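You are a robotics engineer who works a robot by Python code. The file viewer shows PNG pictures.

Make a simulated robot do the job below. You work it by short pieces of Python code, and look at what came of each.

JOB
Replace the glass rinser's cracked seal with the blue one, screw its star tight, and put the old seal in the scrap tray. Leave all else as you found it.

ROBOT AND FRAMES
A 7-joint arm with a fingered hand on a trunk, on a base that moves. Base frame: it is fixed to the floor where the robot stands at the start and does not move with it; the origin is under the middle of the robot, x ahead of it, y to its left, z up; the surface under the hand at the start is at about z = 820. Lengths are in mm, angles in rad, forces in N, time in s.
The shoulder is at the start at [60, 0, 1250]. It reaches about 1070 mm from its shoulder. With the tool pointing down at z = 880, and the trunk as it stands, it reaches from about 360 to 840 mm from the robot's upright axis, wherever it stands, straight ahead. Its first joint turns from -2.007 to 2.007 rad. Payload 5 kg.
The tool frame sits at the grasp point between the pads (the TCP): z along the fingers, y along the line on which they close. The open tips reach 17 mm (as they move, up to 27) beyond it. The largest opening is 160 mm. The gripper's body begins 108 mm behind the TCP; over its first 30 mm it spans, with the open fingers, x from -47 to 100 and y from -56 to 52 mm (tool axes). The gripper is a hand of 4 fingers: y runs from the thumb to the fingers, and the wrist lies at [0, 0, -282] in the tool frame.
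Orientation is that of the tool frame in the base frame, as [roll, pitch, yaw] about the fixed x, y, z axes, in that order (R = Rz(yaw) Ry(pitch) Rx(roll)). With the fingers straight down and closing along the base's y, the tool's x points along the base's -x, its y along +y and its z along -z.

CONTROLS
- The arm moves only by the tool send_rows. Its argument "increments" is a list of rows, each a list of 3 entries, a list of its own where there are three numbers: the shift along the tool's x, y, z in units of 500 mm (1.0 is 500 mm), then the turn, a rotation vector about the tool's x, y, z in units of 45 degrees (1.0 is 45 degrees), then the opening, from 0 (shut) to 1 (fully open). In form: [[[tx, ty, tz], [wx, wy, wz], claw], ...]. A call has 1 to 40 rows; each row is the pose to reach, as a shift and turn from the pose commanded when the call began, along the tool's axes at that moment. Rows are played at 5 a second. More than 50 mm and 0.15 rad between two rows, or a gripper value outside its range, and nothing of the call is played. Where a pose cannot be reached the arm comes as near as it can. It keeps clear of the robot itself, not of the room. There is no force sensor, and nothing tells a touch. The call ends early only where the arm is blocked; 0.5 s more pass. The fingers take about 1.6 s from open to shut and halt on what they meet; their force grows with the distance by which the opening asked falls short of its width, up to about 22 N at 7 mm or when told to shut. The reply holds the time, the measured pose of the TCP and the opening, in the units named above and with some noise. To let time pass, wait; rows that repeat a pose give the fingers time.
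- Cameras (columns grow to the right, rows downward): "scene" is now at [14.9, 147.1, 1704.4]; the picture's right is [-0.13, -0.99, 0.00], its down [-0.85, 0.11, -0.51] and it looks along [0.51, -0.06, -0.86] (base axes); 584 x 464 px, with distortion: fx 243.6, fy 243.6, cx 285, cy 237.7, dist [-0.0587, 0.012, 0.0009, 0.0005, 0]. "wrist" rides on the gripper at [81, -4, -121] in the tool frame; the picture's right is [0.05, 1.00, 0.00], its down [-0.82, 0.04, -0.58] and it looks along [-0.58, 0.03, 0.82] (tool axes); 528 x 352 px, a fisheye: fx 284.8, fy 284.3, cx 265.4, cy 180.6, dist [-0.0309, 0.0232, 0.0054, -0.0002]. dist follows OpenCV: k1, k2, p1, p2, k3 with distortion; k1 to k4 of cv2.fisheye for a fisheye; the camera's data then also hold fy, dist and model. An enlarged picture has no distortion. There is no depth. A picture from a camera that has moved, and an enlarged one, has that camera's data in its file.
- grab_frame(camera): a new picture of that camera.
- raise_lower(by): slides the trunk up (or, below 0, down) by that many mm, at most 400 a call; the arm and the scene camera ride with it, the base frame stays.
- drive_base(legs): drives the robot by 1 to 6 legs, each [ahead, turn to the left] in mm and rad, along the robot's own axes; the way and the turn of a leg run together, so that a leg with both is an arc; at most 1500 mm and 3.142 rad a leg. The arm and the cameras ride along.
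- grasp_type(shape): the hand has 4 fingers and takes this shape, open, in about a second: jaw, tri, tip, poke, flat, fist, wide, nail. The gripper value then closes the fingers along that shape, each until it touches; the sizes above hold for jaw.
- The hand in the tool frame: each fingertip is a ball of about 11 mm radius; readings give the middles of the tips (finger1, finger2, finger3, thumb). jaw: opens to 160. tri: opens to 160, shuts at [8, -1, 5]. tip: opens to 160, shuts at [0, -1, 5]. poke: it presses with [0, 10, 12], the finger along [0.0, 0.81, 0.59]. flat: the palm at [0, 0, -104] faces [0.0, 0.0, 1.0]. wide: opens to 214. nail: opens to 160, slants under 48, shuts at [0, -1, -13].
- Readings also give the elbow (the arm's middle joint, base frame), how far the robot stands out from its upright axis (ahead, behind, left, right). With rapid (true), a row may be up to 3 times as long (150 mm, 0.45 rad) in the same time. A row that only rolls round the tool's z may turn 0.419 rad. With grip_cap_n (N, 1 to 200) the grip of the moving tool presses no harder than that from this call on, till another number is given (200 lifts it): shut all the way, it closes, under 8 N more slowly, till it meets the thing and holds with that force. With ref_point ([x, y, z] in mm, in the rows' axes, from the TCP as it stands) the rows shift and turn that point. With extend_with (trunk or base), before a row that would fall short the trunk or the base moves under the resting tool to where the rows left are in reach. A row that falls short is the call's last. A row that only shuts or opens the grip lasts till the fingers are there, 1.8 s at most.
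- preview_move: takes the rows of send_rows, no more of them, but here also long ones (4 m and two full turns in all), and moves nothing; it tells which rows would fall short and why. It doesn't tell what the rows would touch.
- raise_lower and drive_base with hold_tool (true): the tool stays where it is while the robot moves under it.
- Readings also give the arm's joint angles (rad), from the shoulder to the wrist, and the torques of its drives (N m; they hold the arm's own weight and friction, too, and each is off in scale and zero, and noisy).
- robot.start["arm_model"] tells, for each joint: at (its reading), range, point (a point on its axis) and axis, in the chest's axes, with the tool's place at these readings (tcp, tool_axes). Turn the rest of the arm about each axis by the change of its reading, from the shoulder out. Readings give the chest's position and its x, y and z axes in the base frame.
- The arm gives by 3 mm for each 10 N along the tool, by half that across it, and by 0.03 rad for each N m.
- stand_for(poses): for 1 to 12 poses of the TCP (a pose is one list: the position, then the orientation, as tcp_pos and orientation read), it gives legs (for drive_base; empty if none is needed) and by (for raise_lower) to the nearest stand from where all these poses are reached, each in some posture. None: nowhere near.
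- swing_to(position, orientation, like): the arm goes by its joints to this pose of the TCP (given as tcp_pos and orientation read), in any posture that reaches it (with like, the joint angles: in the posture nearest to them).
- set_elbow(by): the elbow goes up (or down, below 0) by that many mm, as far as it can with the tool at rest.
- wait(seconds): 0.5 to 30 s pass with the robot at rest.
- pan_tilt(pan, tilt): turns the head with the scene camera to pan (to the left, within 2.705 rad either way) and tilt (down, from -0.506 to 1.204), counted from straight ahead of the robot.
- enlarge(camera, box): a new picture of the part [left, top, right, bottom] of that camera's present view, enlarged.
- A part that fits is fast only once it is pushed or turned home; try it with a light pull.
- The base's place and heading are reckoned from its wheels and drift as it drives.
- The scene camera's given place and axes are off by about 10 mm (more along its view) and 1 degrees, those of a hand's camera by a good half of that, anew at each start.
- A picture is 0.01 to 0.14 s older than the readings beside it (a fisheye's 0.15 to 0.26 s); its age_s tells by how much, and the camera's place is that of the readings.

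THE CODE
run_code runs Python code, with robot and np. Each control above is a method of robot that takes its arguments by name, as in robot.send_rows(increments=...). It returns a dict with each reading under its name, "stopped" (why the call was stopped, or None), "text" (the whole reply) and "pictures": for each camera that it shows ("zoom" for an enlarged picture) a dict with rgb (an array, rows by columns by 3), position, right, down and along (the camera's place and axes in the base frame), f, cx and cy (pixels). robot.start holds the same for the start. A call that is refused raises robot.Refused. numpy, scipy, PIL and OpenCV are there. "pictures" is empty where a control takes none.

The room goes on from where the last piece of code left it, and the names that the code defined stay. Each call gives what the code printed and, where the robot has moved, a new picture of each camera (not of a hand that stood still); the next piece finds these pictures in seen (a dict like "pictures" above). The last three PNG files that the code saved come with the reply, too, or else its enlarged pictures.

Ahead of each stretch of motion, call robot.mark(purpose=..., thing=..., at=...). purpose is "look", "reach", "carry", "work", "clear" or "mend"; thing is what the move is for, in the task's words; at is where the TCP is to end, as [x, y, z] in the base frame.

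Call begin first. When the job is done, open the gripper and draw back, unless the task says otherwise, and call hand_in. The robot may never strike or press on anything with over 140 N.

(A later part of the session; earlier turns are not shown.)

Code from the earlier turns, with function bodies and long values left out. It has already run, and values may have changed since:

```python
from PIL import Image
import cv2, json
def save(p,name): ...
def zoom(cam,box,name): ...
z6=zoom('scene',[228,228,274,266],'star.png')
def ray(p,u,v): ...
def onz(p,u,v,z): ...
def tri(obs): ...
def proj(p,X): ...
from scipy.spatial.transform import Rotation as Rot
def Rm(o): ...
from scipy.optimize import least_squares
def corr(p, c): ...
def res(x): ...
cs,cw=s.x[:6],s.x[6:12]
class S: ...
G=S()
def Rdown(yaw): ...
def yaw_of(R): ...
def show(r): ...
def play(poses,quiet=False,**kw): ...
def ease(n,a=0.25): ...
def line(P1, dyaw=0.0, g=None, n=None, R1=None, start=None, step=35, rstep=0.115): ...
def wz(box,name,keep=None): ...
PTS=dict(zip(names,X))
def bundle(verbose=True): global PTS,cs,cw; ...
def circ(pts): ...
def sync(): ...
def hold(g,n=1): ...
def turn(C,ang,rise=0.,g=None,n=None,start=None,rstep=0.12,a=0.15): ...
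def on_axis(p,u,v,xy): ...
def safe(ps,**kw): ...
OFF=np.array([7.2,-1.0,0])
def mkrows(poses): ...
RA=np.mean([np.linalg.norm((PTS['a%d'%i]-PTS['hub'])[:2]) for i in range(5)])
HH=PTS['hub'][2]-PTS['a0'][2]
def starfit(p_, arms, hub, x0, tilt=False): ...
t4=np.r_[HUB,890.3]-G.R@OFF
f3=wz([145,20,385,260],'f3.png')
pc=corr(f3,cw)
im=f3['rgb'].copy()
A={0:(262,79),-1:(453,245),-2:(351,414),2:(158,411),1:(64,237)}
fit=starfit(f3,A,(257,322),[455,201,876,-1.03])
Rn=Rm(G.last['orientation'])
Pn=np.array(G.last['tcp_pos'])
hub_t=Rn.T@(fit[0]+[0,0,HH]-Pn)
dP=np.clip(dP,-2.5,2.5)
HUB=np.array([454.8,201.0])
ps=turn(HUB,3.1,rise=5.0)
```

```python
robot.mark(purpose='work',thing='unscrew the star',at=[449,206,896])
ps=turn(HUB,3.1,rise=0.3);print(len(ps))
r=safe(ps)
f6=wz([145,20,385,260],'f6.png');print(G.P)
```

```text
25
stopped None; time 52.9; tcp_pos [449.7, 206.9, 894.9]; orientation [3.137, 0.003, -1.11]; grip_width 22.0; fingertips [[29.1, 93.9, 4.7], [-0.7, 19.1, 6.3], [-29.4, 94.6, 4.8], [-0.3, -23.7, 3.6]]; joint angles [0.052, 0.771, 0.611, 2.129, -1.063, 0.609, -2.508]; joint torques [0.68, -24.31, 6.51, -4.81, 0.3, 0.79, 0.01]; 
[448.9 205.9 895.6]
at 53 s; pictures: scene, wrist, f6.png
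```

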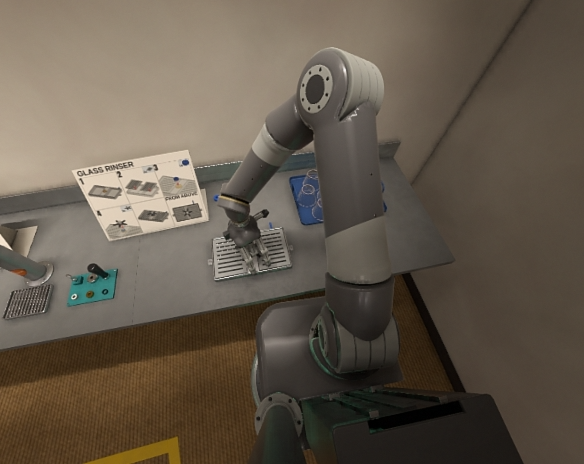

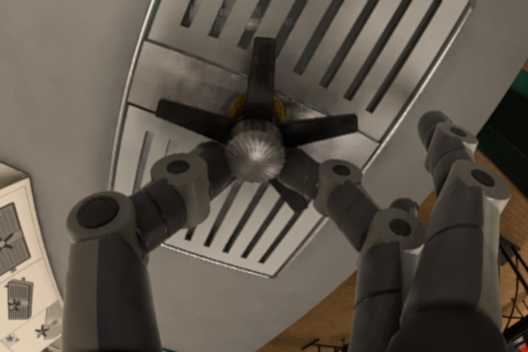

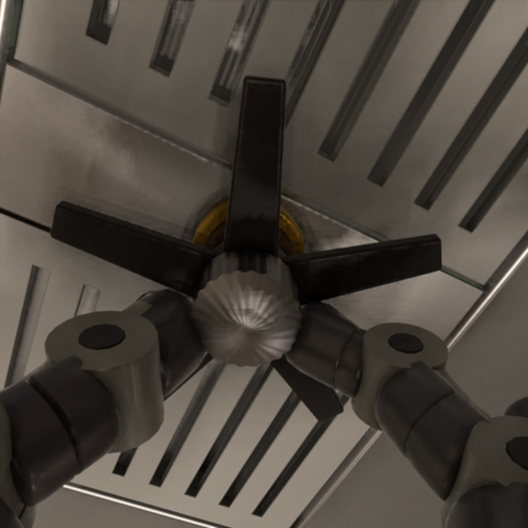

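```python
robot.mark(purpose='work',thing='lift the star off its stem',at=[449,206,901])
r=safe(line(G.P+[0,0,5.0],n=3))
f7=wz([145,20,385,260],'f7.png');print(G.P)
```

```text
stopped None; time 53.9; tcp_pos [450.0, 206.4, 895.4]; orientation [3.137, 0.001, -1.114]; grip_width 20.9; fingertips [[29.1, 93.9, 4.7], [-0.7, 19.1, 6.3], [-29.4, 94.6, 4.8], [-0.3, -23.7, 3.6]]; joint angles [0.047, 0.768, 0.609, 2.128, -1.063, 0.614, -2.505]; joint torques [0.77, -27.57, 7.95, -6.05, 0.36, 0.64, 0.03]; 
[448.9 205.9 900.6]
at 54 s; pictures: scene, wrist, f7.png
```

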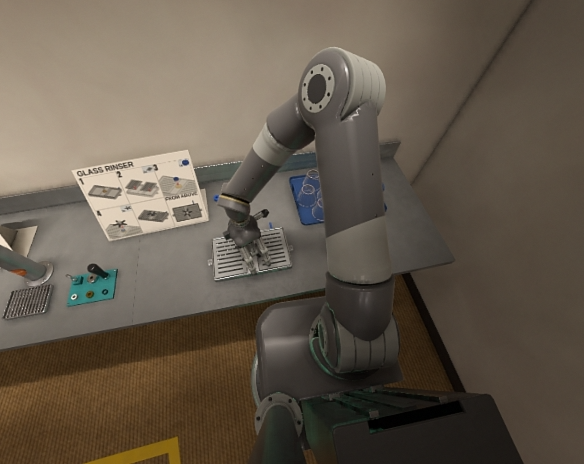

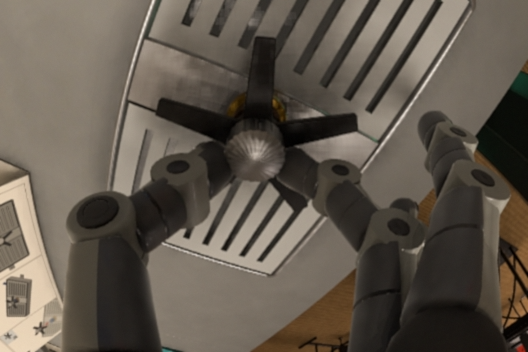

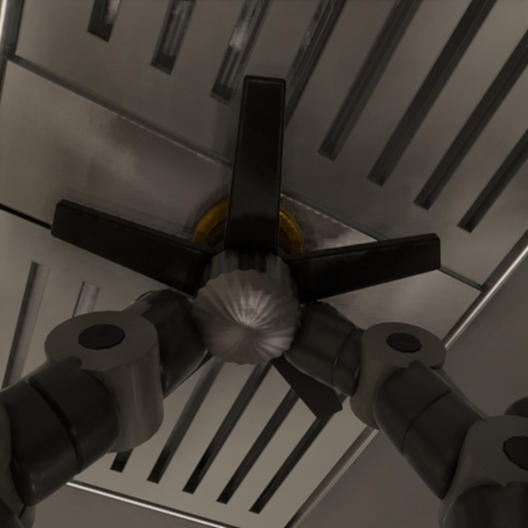

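```python
A={0:(264,79),-1:(439,251),-2:(331,412),1:(57,217)}
print(starfit(f7,A,(245,317),[455,201,876,-1.1]))
def rewind(ang,zgrip,darm=0.0,zup=None):
    # open, rise, roll by ang about the tool axis, come down into the gaps
    R3=Rdown(yaw_of(G.R)+ang+darm);t3=np.r_[HUB,zgrip]-R3@OFF
    zup=zgrip+14 if zup is None else zup
    ps=[(G.P.copy(),G.R,0.40)]
    ps+=line([t3[0],t3[1],zup],dyaw=darm,n=3,start=ps[-1])
    Pa,Ra,ga=ps[-1];n=int(np.ceil(abs(ang)/0.335))
    for s_ in ease(n,0.15): ps.append((Pa,Rot.from_euler('z',ang*s_).as_matrix()@Ra,ga))
    ps+=[ps[-1]]
    ps+=line(t3,g=0.27,n=4,start=ps[-1]);ps+=[ps[-1]]
    return ps
OFF=np.array([7.2,-1.7,0])
robot.mark(purpose='reach',thing='star, grip anew for the third stroke',at=[450,207,894])
ps=rewind(-2*np.pi,892.6,darm=-0.01);print(len(ps))
r=safe(ps)
f8=wz([145,20,385,260],'f8.png');print(G.P)
```

```text
(array([454. , 201.7, 879.1]), array([-66.8]), np.float64(1.0296956906334778))
29
stopped None; time 61.2; tcp_pos [452.0, 207.4, 893.4]; orientation [-3.14, 0.002, -1.126]; grip_width 42.3; fingertips [[30.1, 124.0, -15.2], [0.3, 31.8, 6.2], [-29.7, 123.4, -13.8], [-0.6, -32.7, 3.4]]; joint angles [-1.107, 0.822, -0.71, 2.126, 0.862, 0.686, 2.143]; joint torques [0.75, -22.68, -6.22, -4.89, -0.22, 0.18, 0.07]; 
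[450.2 206.8 892.6]
at 61 s; pictures: scene, wrist, f8.png
```

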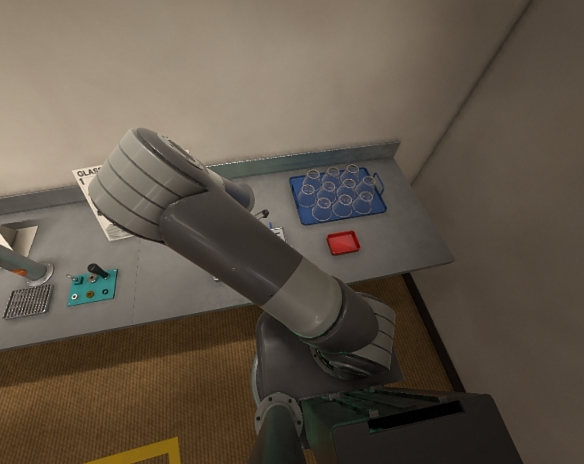

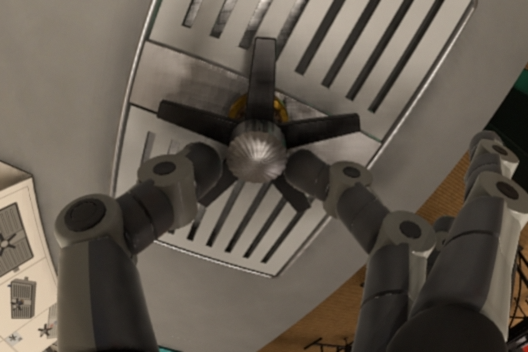

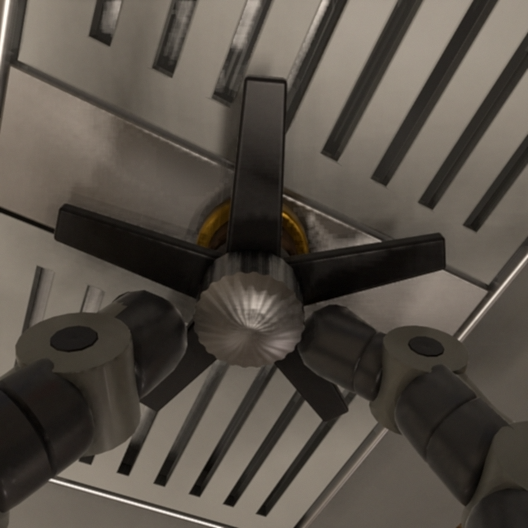

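```python
A={0:(266,80),-1:(444,251),-2:(336,415),1:(60,223)}
print(starfit(f8,A,(250,318),[455,201,876,-1.1]))
robot.mark(purpose='work',thing='unscrew the star',at=[460,195,898])
ps=[(G.P.copy(),G.R,0.0)]
ps+=turn(HUB,3.1,rise=5.0,start=ps[-1]);print(len(ps))
r=safe(ps)
f9=wz([145,20,385,260],'f9.png');print(G.P)
```

```text
(array([455.7, 200.8, 877.9]), array([-66.6]), np.float64(0.39648102068585456))
26
stopped None; time 67.7; tcp_pos [460.0, 193.1, 894.9]; orientation [-3.14, -0.003, 1.974]; grip_width 21.1; fingertips [[30.0, 94.2, 5.9], [0.4, 19.3, 5.8], [-29.4, 94.2, 3.8], [-0.5, -23.9, 3.2]]; joint angles [-0.445, 0.66, 0.003, 2.121, -0.11, 0.419, -0.058]; joint torques [-2.33, -28.18, 4.96, -9.5, 0.6, -0.64, 0.1]; 
[459.2 195.  897.6]
at 68 s; pictures: scene, wrist, f9.png
```

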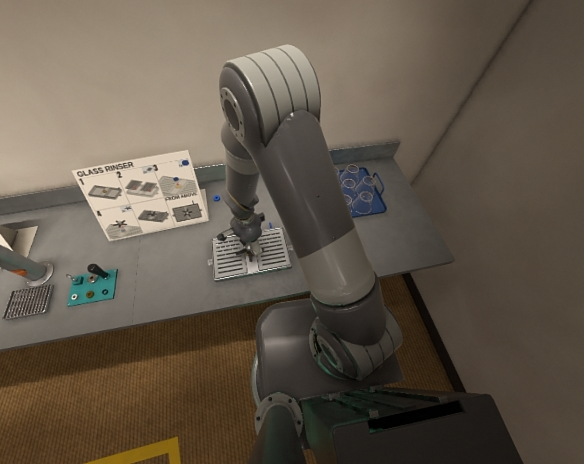

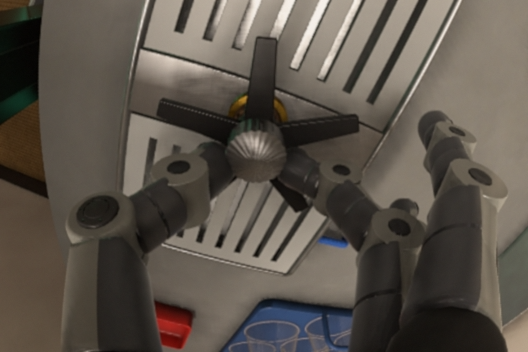

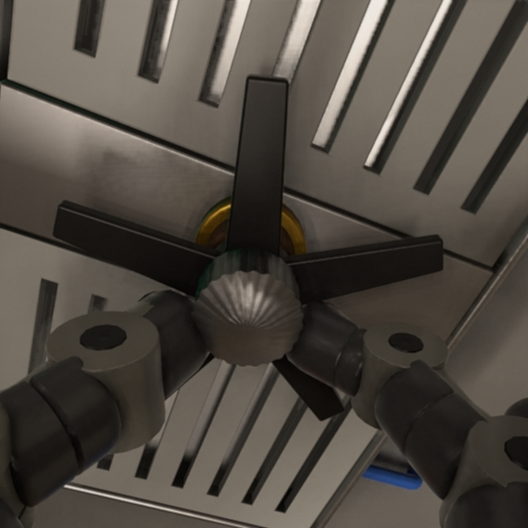

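```python
g1=wz([218,80,298,160],'g1.png')
g2=zoom('scene',[226,228,274,268],'g2.png')
ims=[cv2.resize(p_['rgb'][170:390,145:365],None,fx=2,fy=2,interpolation=cv2.INTER_CUBIC) for p_ in (f3,f8,f9)]
im=np.hstack(ims).astype(float);im=(255*(im/255)**0.6).astype(np.uint8)
Image.fromarray(im).save('cmp.png')
Image.fromarray((255*(g1['rgb']/255.)**0.6).astype(np.uint8)).save('g1.png')
```

```text
at 68 s; pictures: g2.png, cmp.png, g1.png
```

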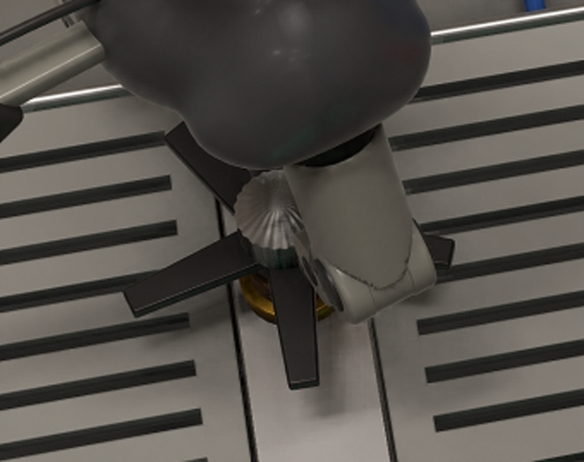

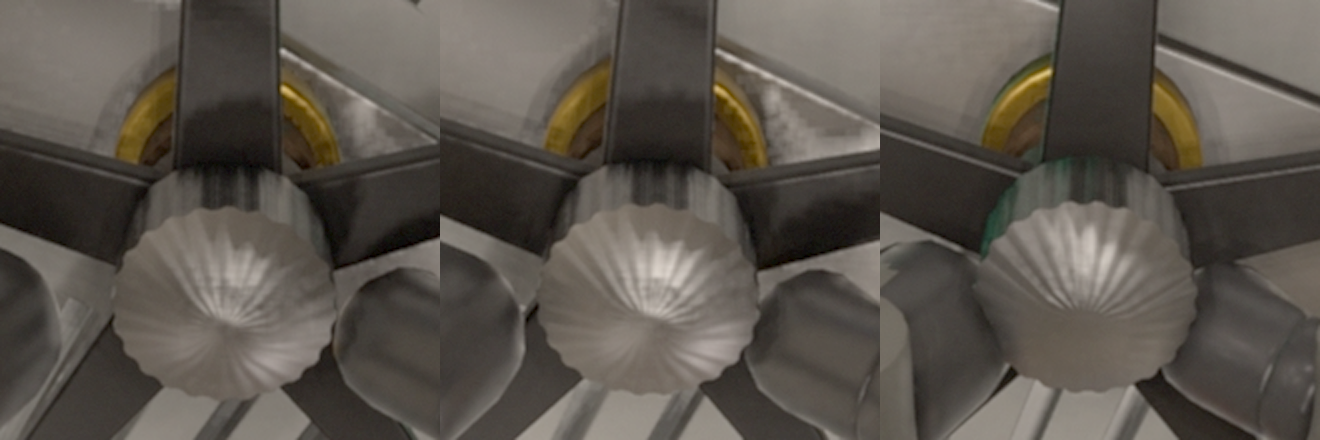

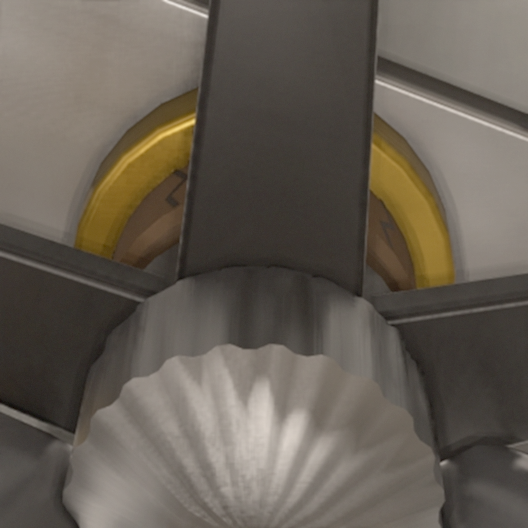

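```python
def towarp(src,dst):
    s=dst['f']/src['f'];M=np.array([[s,0,dst['cx']-s*src['cx']],[0,s,dst['cy']-s*src['cy']]])
    return cv2.warpAffine(src['rgb'],M,(dst['rgb'].shape[1],dst['rgb'].shape[0]),flags=cv2.INTER_CUBIC)
def reg(src,dst,mask):
    wv=towarp(src,dst);g0=cv2.cvtColor(dst['rgb'],cv2.COLOR_RGB2GRAY).astype(np.float32);g1_=cv2.cvtColor(wv,cv2.COLOR_RGB2GRAY).astype(np.float32)
    M=np.eye(2,3,dtype=np.float32)
    cc,M=cv2.findTransformECC(g0,g1_,M,cv2.MOTION_EUCLIDEAN,(3,200,1e-6),mask,5)
    print(cc,M.tolist())
    return cv2.warpAffine(wv,M,(wv.shape[1],wv.shape[0]),flags=cv2.INTER_CUBIC+cv2.WARP_INVERSE_MAP)
mask=np.zeros((462,584),np.uint8);mask[390:455,10:570]=1;mask[150:455,10:100]=1;mask[100:455,480:570]=1
wv=reg(g2,z6,mask)
crop=lambda im:cv2.resize(im[150:360,190:370],None,fx=3,fy=3,interpolation=cv2.INTER_CUBIC)
im=np.hstack([crop(z6['rgb']),crop(wv)]);im=(255*(im/255.)**0.6).astype(np.uint8)
for y in range(0,630,50): cv2.line(im,(0,y),(1080,y),(0,255,0),1)
Image.fromarray(im).save('cmp.png')
pc=corr(z6,cs);print((proj(pc,[455,201,890])-proj(pc,[455,201,889])).tolist())
```

```text
0.9502635235498379 [[0.9999997615814209, 0.0006842783186584711, -2.10983943939209], [-0.0006842783186584711, 0.9999997615814209, 1.4571797847747803]]
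[-0.35647665671984896, -1.4873907336942125]
at 68 s; pictures: cmp.png
```

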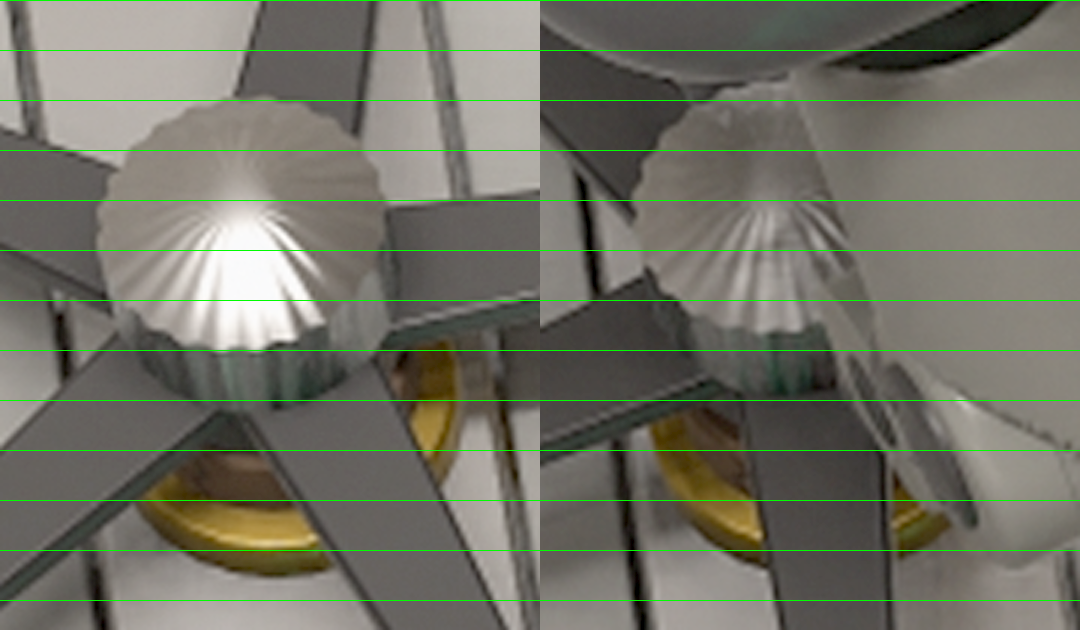

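```python
robot.mark(purpose='work',thing='unscrew the star',at=[449,206,899])
ps=turn(HUB,3.5,rise=1.5);print(len(ps))
r=safe(ps)
f10=wz([145,20,385,260],'f10.png');print(G.P)
g3=zoom('scene',[228,228,274,266],'g3.png')
```

```text
28
stopped None; time 73.5; tcp_pos [449.3, 205.3, 895.8]; orientation [3.133, 0.0, -0.81]; grip_width 20.3; fingertips [[30.0, 94.2, 5.9], [0.4, 19.3, 5.8], [-29.4, 94.2, 3.8], [-0.2, -22.7, 3.4]]; joint angles [0.099, 0.794, 0.672, 2.129, -1.136, 0.663, -2.777]; joint torques [1.37, -26.87, 6.94, -8.12, -0.63, -0.11, -0.01]; 
[448.6 205.  899.1]
at 74 s; pictures: scene, wrist, f10.png, g3.png
```

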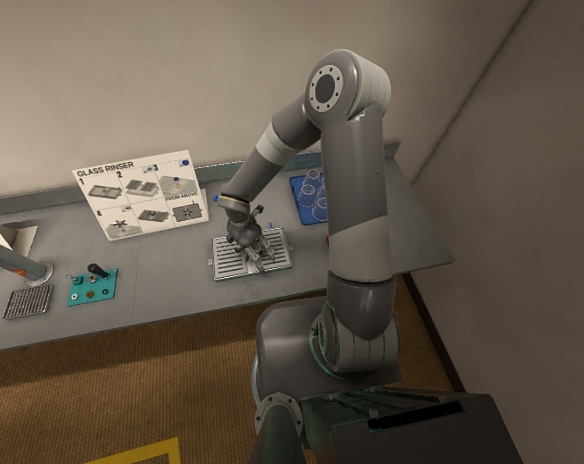

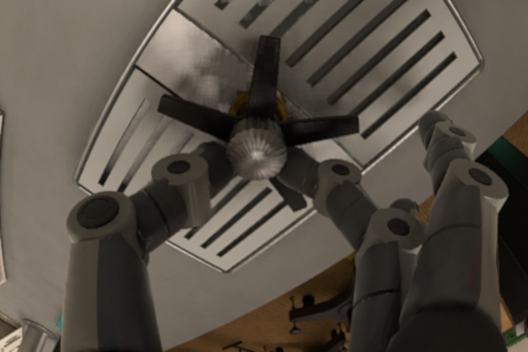

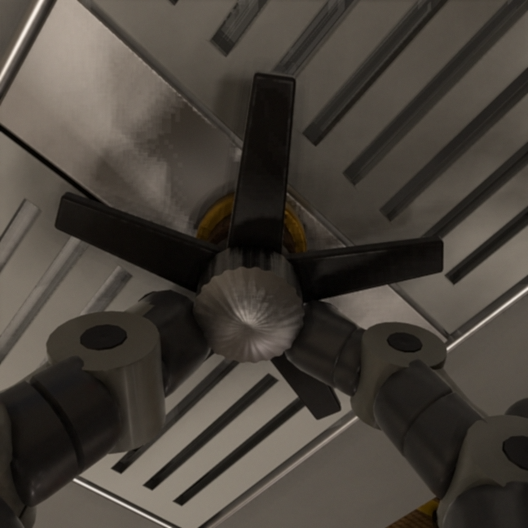

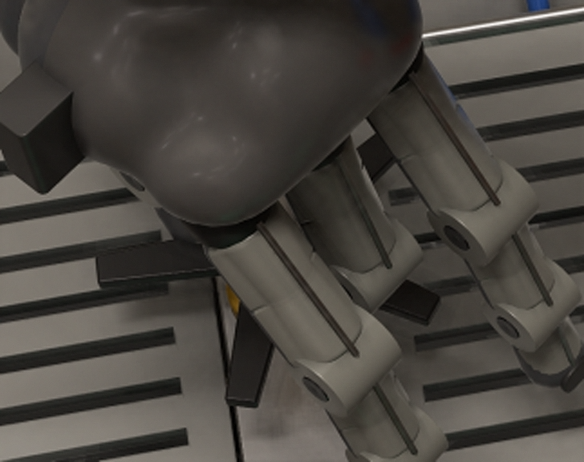

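```python
mask=np.zeros((462,584),np.uint8);mask[330:455,10:190]=1;mask[340:455,450:500]=1;mask[400:455,450:570]=1;mask[10:60,430:575]=1
wv3=reg(g3,z6,mask)
def crops(im,cs_,h=25,k=6):
    out=[]
    for (x,y) in cs_:
        c_=cv2.resize(im[y-h:y+h,x-h:x+h],None,fx=k,fy=k,interpolation=cv2.INTER_CUBIC);c_=(255*(c_/255.)**0.55).astype(np.uint8).copy()
        for t in range(0,2*h,5):
            cv2.line(c_,(t*k+k//2,0),(t*k+k//2,6),(0,255,0),1);cv2.line(c_,(0,t*k+k//2),(6,t*k+k//2),(0,255,0),1)
        cv2.drawMarker(c_,(h*k+k//2,h*k+k//2),(255,0,0),cv2.MARKER_CROSS,8,1)
        out.append(c_)
    return np.hstack(out)
C0=[(307,97),(452,216),(354,389),(145,362),(123,184)]
C3=[(100,269),(244,402),(435,310)]
C2=[(118,318),(291,404),(443,266)]
Image.fromarray(crops(z6['rgb'],C0)).save('k0.png')
Image.fromarray(np.vstack([crops(wv,C2),crops(wv3,C3)])).save('k3.png')
```

```text
0.9195501686144187 [[1.0, 0.00022218811500351876, 0.4105736315250397], [-0.00022218811500351876, 1.0, 0.12453266978263855]]
at 74 s; pictures: k0.png, k3.png
```

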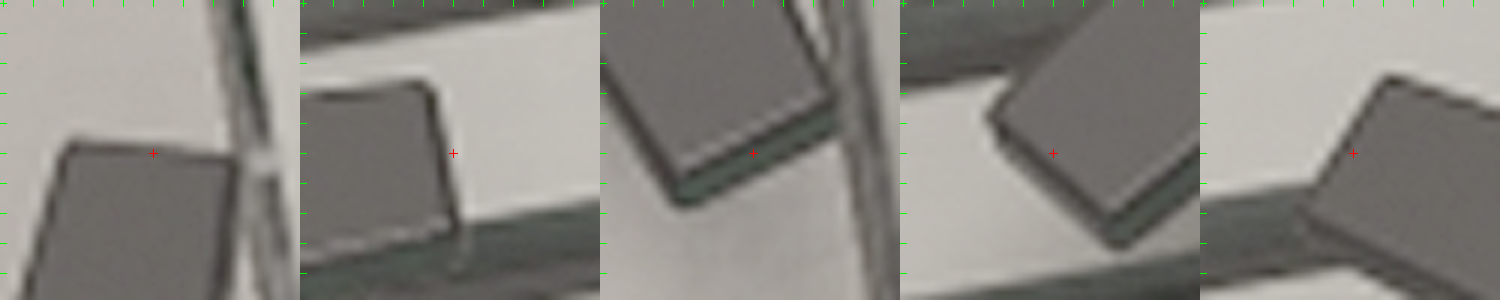

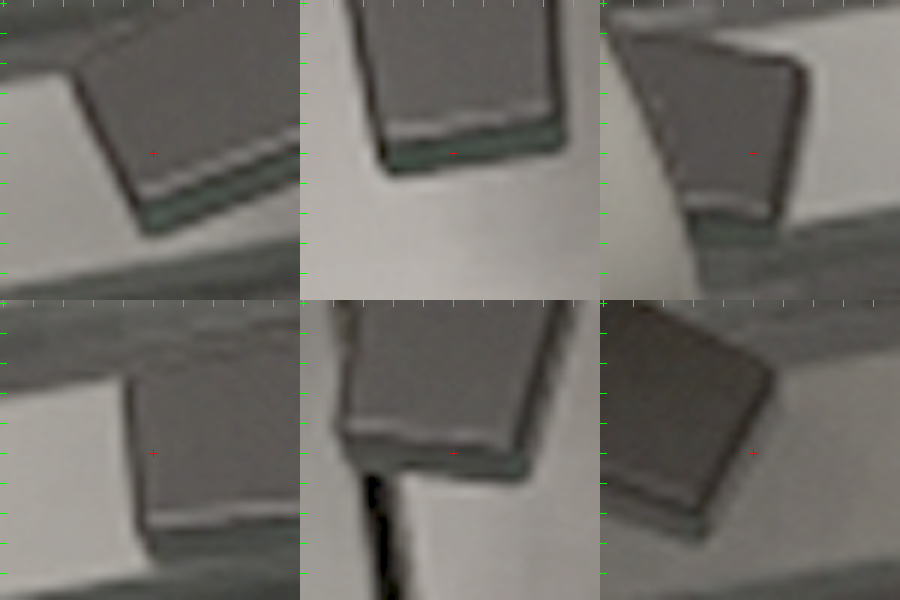

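```python
def pick(C,pts): return [(c_[0]+(p_[0]-153)/6,c_[1]+(p_[1]-153)/6) for c_,p_ in zip(C,pts)]
U0=pick(C0,[(152,149),(144,153),(155,140),(152,166),(143,142)])
U2=pick(C2,[(107,136),(169,128),(192,140)])
U3=pick(C3,[(133,151),(130,143),(137,143)])
pc=corr(z6,cs)
def fitz(U,ks,x0,free):
    def f(x):
        y=np.array(x0,float);y[free]=x
        return np.concatenate([proj(pc,[y[0]+y[4]*np.cos(y[3]+k*2*np.pi/5),y[1]+y[4]*np.sin(y[3]+k*2*np.pi/5),y[2]])-u for k,u in zip(ks,U)])
    s=least_squares(f,np.array(x0,float)[free]);y=np.array(x0,float);y[free]=s.x;return y,np.sqrt(np.mean(s.fun**2))
y0,e=fitz(U0,[0,-1,-2,2,1],[455,201,874,-0.25,56],[0,1,3,4]);print(y0.tolist(),e)
for U,ks,a0_ in((U2,[0,1,2],2.0),(U3,[0,1,2],1.7)):
    y=y0.copy();y[3]=a0_;print(*[np.round(v,2).tolist() for v in fitz(U,ks,y,[2,3])])
```

```text
[455.6322678306076, 201.98763714074016, 874.0, -0.25603078623541065, 56.18825718132613] 0.31936742592187173
[455.63, 201.99, 877.97, 1.92, 56.19] 0.44
[455.63, 201.99, 878.69, 1.62, 56.19] 0.62
at 74 s; pictures: none, as the robot has not moved
```

```python
robot.mark(purpose='reach',thing='star, grip anew for the fourth stroke',at=[449,206,895])
ps=rewind(-2*np.pi,893.8,darm=-0.893-yaw_of(G.R));print(len(ps))
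r=safe(ps)
f11=wz([145,20,385,260],'f11.png');print(G.P)
```

```text
29
stopped None; time 80.5; tcp_pos [448.1, 205.7, 894.7]; orientation [3.139, 0.006, -0.891]; grip_width 42.2; fingertips [[30.8, 124.7, -14.2], [-0.1, 27.0, 5.3], [-29.0, 122.8, -13.6], [0.6, -33.1, 2.3]]; joint angles [-1.047, 0.784, -0.642, 2.131, 0.796, 0.639, 1.974]; joint torques [0.68, -22.67, -5.71, -4.69, -0.11, -0.06, 0.16]; 
[449.  205.5 893.8]
at 81 s; pictures: scene, wrist, f11.png
```

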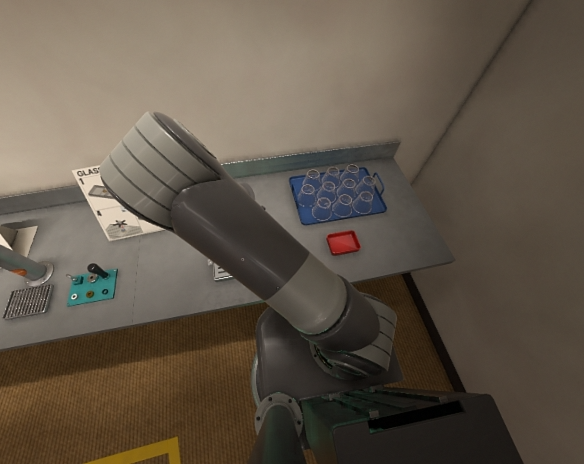

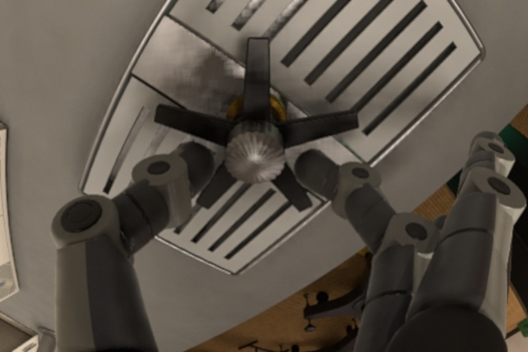

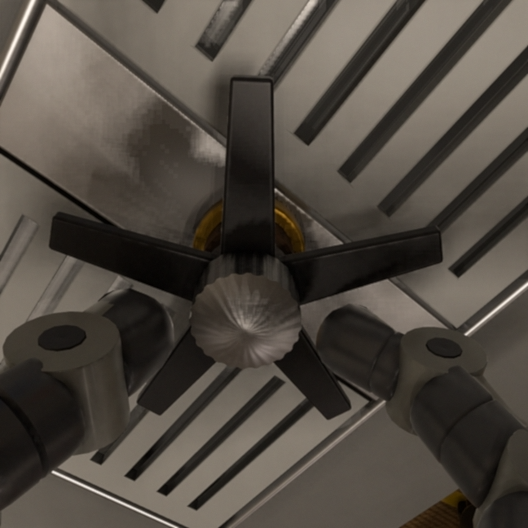

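```python
HUB=np.array([455.0,201.1])
robot.mark(purpose='work',thing='unscrew the star',at=[461,197,899])
ps=[(G.P.copy(),G.R,0.0)]
ps+=turn(HUB,3.1,rise=5.0,start=ps[-1]);print(len(ps))
r=safe(ps)
f12=wz([145,20,385,260],'f12.png');print(G.P)
```

```text
26
stopped None; time 86.9; tcp_pos [462.7, 193.2, 896.3]; orientation [-3.141, 0.002, 2.209]; grip_width 21.9; fingertips [[29.8, 93.6, 4.0], [-0.2, 19.9, 5.8], [-29.4, 94.5, 4.5], [-0.7, -23.6, 4.4]]; joint angles [-0.396, 0.658, 0.061, 2.119, -0.218, 0.426, -0.197]; joint torques [-1.94, -27.54, 5.55, -9.24, 0.6, -0.69, 0.06]; 
[460.8 196.4 898.8]
at 87 s; pictures: scene, wrist, f12.png
```

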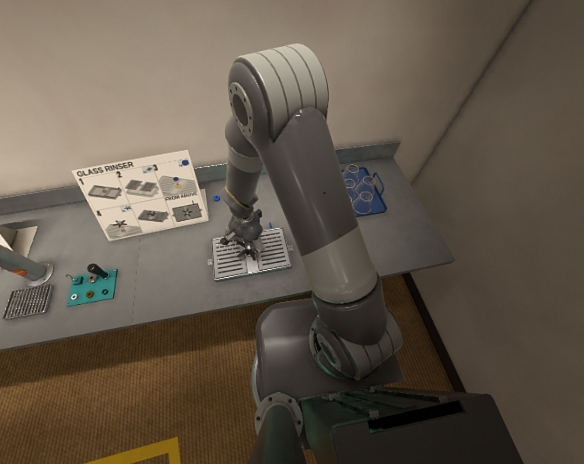

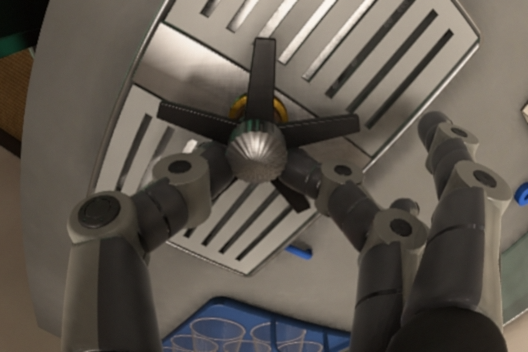

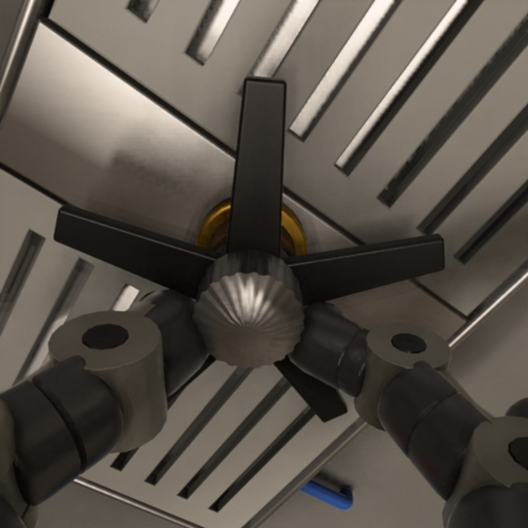

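```python
robot.mark(purpose='work',thing='unscrew the star',at=[449,205,900])
ps=turn(HUB,3.3,rise=1.7);print(len(ps))
r=safe(ps)
f13=wz([145,20,385,260],'f13.png');print(G.P)
g4=zoom('scene',[228,228,274,266],'g4.png')
```

```text
26
stopped None; time 92.5; tcp_pos [449.5, 205.6, 901.0]; orientation [3.138, -0.001, -0.775]; grip_width 21.4; fingertips [[29.8, 93.6, 4.0], [-0.2, 19.9, 5.8], [-29.4, 94.5, 4.5], [0.0, -21.3, 4.2]]; joint angles [0.119, 0.787, 0.691, 2.135, -1.143, 0.672, -2.813]; joint torques [0.67, -23.06, 6.4, -5.44, -0.03, 0.19, 0.05]; 
[448.5 204.8 900.5]
at 92 s; pictures: scene, wrist, f13.png, g4.png
```

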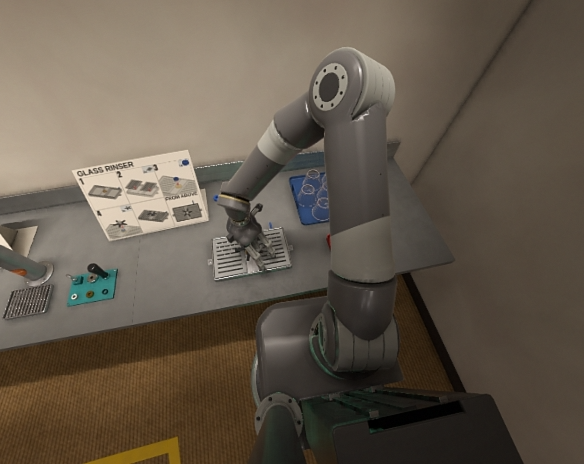

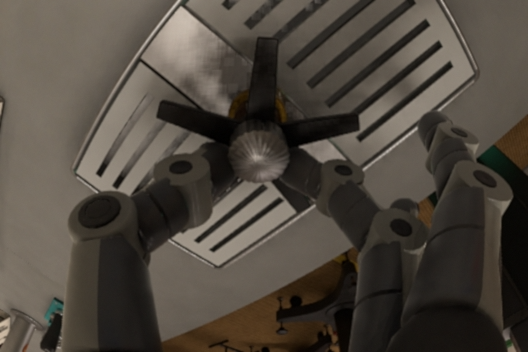

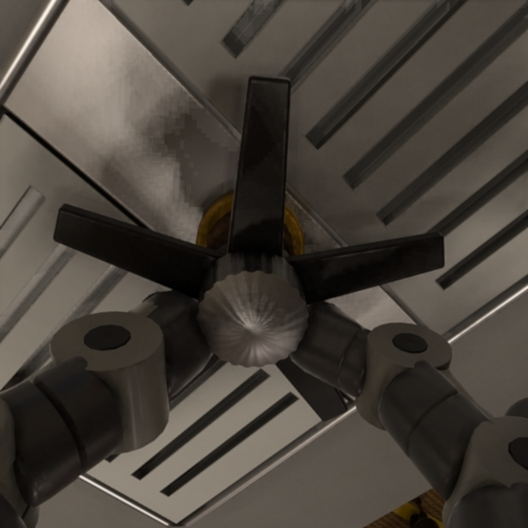

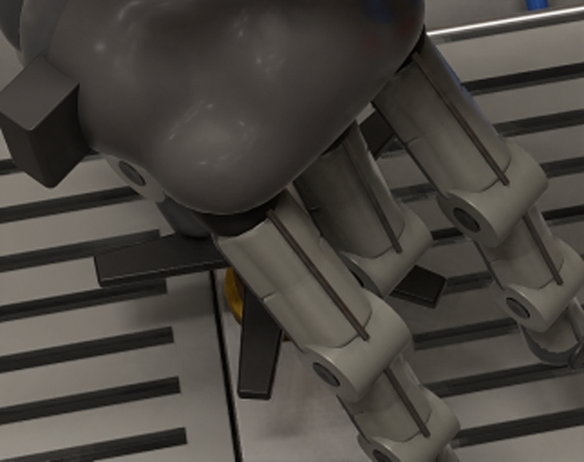

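```python
robot.mark(purpose='carry',thing='star, off the stem to the counter',at=[640,170,846])
ps=line(G.P+[0,0,45],n=7);ps+=[ps[-1]]
r=safe(ps)
h1=wz([145,20,385,260],'h1.png')
h2=wz([220,35,300,115],'h2.png')
g5=zoom('scene',[228,222,274,266],'g5.png')
```

```text
stopped None; time 94.3; tcp_pos [448.7, 203.7, 946.5]; orientation [3.138, -0.001, -0.776]; grip_width 16.3; fingertips [[29.8, 93.6, 4.0], [0.1, 16.1, 4.9], [-29.4, 94.5, 4.5], [-0.1, -18.6, 2.9]]; joint angles [0.194, 0.7, 0.787, 2.149, -1.054, 0.754, -2.923]; joint torques [0.38, -21.36, 6.18, -6.19, 0.05, 0.26, 0.01];
at 94 s; pictures: scene, wrist, h1.png, h2.png, g5.png
```

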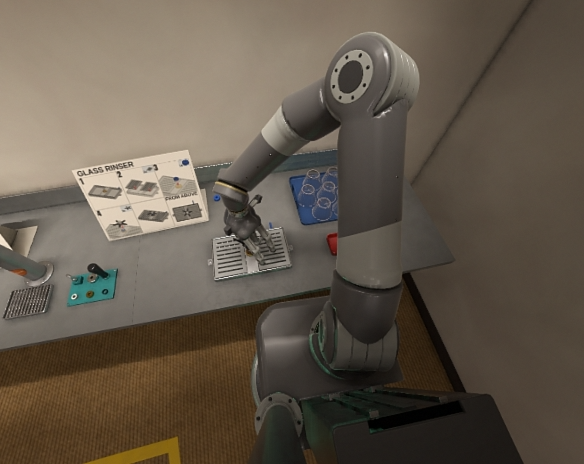

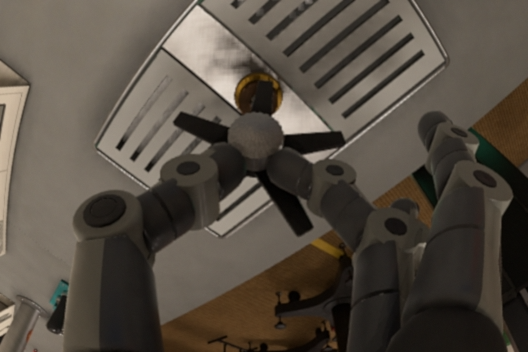

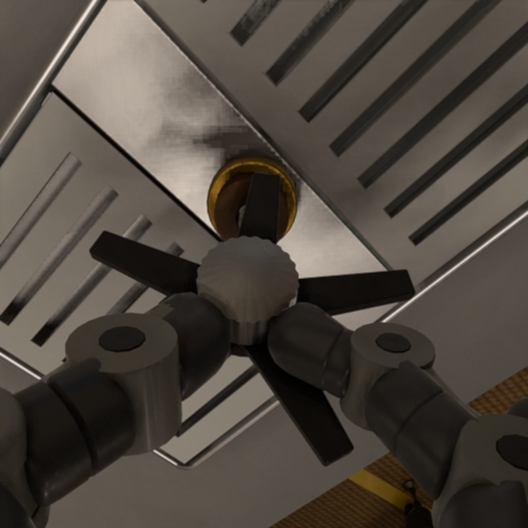

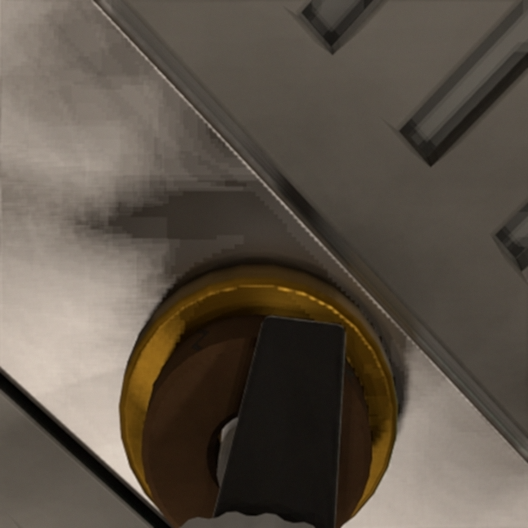

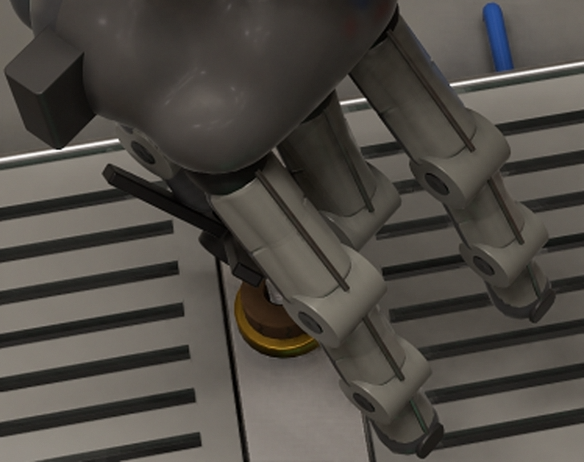

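```python
def starpose(p_,arms,hub,X0,Rinit):
    p=corr(p_,cw)
    def pts(x):
        Rr=Rot.from_rotvec(x[3:]).as_matrix()@Rinit
        out=[x[:3]+Rr@np.array([RA*np.cos(k*2*np.pi/5),RA*np.sin(k*2*np.pi/5),0]) for k in arms]
        if hub is not None: out.append(x[:3]+Rr@np.array([0,0,HH]))
        return out
    uv=list(arms.values())+([hub] if hub is not None else [])
    s=least_squares(lambda x:np.concatenate([proj(p,X)-u for X,u in zip(pts(x),uv)]),np.r_[X0,0,0,0])
    return s.x[:3],Rot.from_rotvec(s.x[3:]).as_matrix()@Rinit,np.sqrt(np.mean(s.fun**2))
Rn=Rm(G.last['orientation']);Pn=np.array(G.last['tcp_pos'])
Ri=Rot.from_euler('z',yaw_of(Rn)).as_matrix()@Rot.from_euler('y',0.8).as_matrix()
Xs,Rs,e=starpose(h1,{0:(265,175),-1:(412,281),-2:(338,459),1:(98,244)},(248,279),Pn+[0,0,-15],Ri)
print(Xs,e,'axis',Rs[:,2].round(3).tolist(),'tilt',np.degrees(np.arccos(Rs[2,2])))
print('in tool',Rn.T@(Xs-Pn),(Rn.T@Rs[:,2]).round(3).tolist())
for k in range(5): print(k,Xs+Rs@np.array([RA*np.cos(k*2*np.pi/5),RA*np.sin(k*2*np.pi/5),0]))
for t in (G.last['fingertips'][1],G.last['fingertips'][3]): print('tip in star',Rs.T@(Pn+Rn@np.array(t)-Xs))
h3=wz([205,95,325,215],'h3.png');Image.fromarray((255*(h3['rgb']/255.)**0.6).astype(np.uint8)).save('h3.png')
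g6=zoom('scene',[232,232,258,258],'g6.png');Image.fromarray((255*(g6['rgb']/255.)**0.6).astype(np.uint8)).save('g6.png')
print(G.last['time'])
```

```text
[448.7 207.3 921.7] 1.4580508646536225 axis [0.623, -0.601, 0.5] tilt 59.98282898149559
in tool [-2.6 -2.6 24.8] [0.866, -0.006, -0.499]
0 [464.4 183.4 873.4]
1 [492.5 236.  901.6]
2 [460.  248.9 957.6]
3 [411.8 204.3 964. ]
4 [414.5 163.8 912. ]
tip in star [-13.8 -20.3  12.1]
tip in star [-19.3  14.   13.1]
94.3
at 94 s; pictures: h3.png, g6.png
```

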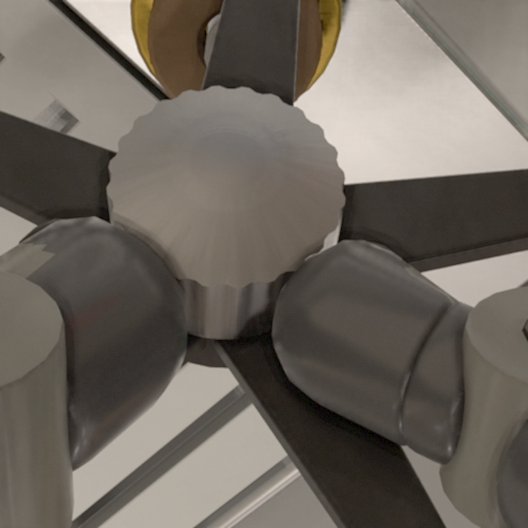

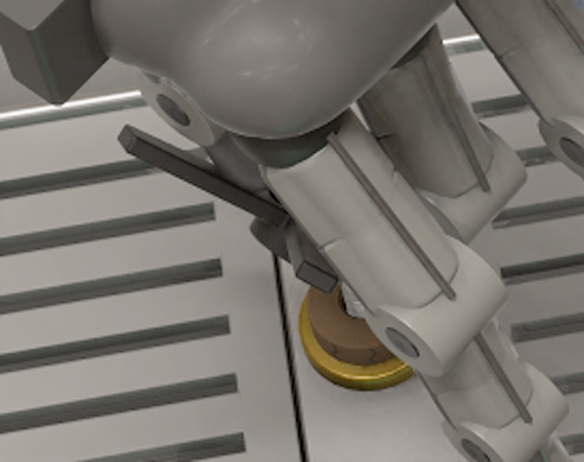

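```python
xh=G.R[:,0].copy()
Q=Pn+Rn@np.array([0,-1.25,3.9])
T0=Xs+Rs@np.array([RA,0,-4])
v=Q-T0;hor=-(v@xh);L=np.hypot(hor,v[2]);el0=np.arctan2(v[2],hor);print(T0,L,np.degrees(el0))
T=np.array([491.,258.,845.5])
dT=T-T0
robot.mark(purpose='carry',thing='star, onto the left grate',at=[440,305,873])
P_a=G.P+dT   # tip touching
def bez(pts,s):
    pts=[np.array(p,float) for p in pts]
    while len(pts)>1: pts=[a_+(b_-a_)*s for a_,b_ in zip(pts[:-1],pts[1:])]
    return pts[0]
ps=[(bez([G.P,G.P+[32,10,4],P_a+[5,-10,28],P_a],s_),G.R,0.0) for s_ in ease(9,0.3)]
def arcP(el): return P_a-xh*(L*np.cos(el)-hor)+np.array([0,0,L*np.sin(el)-v[2]])
el1=np.radians(31)
ps+=[(arcP(el0+(el1-el0)*s_),G.R,0.0) for s_ in ease(8,0.3)]
for p_ in ps: print(p_[0],p_[0]-G.P+T0)
r=safe(ps)
h4=wz([145,20,385,260],'h4.png')
```

```text
[461.9 185.8 871.4] 74.48238340749786 72.85350383868348
[452.8 206.5 946. ] [466.3 187.5 871.9]
[460.7 211.7 946.8] [474.1 192.7 872.7]
[469.2 221.9 947. ] [482.7 202.9 872.9]
[475.  234.3 945.8] [488.4 215.3 871.7]
[478.3 247.5 942.8] [491.7 228.5 868.7]
[479.6 259.9 937.8] [493.  240.9 863.7]
[479.3 270.1 930.3] [492.7 251.1 856.2]
[478.2 275.3 923.4] [491.7 256.3 849.3]
[477.6 277.  919.6] [491.  258.  845.5]
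[475.5 279.1 918.6] [488.9 260.1 844.5]
[471.  283.4 916.1] [484.4 264.4 842. ]
[465.6 288.8 912. ] [479.  269.8 837.9]
[460.5 293.8 907. ] [473.9 274.8 833. ]
[455.8 298.4 901.3] [469.2 279.4 827.2]
[451.7 302.4 894.8] [465.1 283.4 820.8]
[448.9 305.2 889.4] [462.3 286.2 815.3]
[447.7 306.3 886.8] [461.1 287.3 812.7]
stopped None; time 98.1; tcp_pos [449.0, 307.9, 888.5]; orientation [3.138, 0.001, -0.776]; grip_width 3.8; fingertips [[30.7, 122.9, -13.1], [0.0, 11.4, 6.8], [-29.9, 122.9, -13.5], [-0.1, -12.9, 2.8]]; joint angles [-0.101, 0.894, 0.686, 1.953, -1.14, 0.763, -2.726]; joint torques [0.61, -23.93, 7.61, -6.33, 0.02, 0.04, -0.02];
at 98 s; pictures: scene, wrist, h4.png
```

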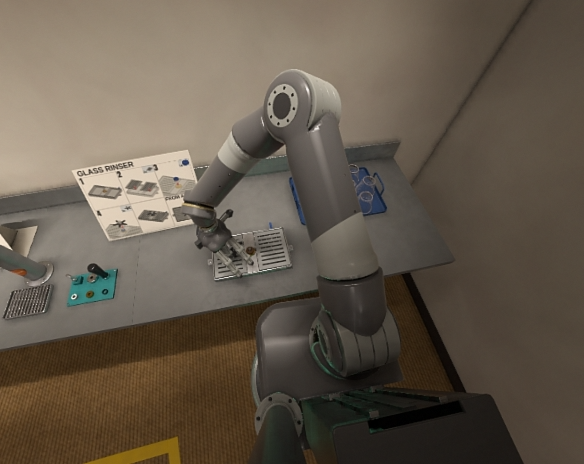

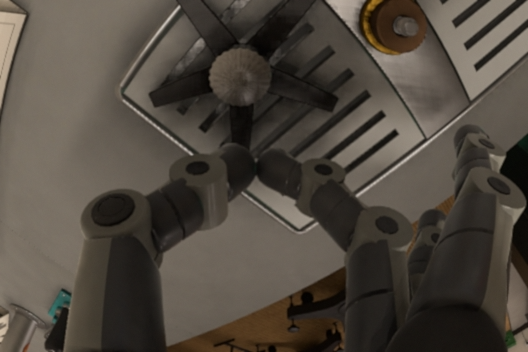

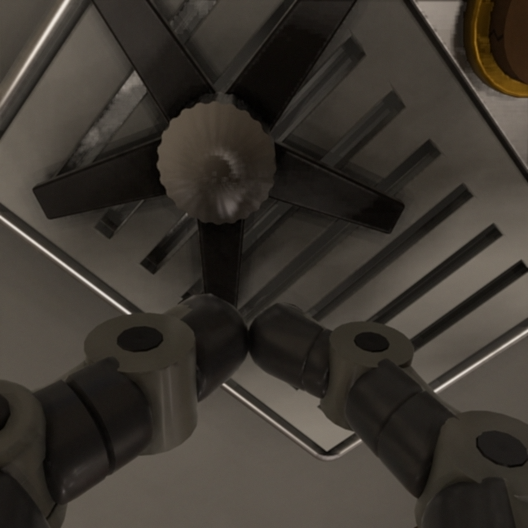

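```python
def gam(p_,name,g=0.6): Image.fromarray((255*(p_['rgb']/255.)**g).astype(np.uint8)).save(name)
i1=wz([355,0,435,70],'i1.png');gam(i1,'i1.png')
i2=zoom('scene',[238,236,264,262],'i2.png');gam(i2,'i2.png')
i3=wz([140,0,350,160],'i3.png');gam(i3,'i3.png')
```

```text
at 98 s; pictures: i1.png, i2.png, i3.png
```

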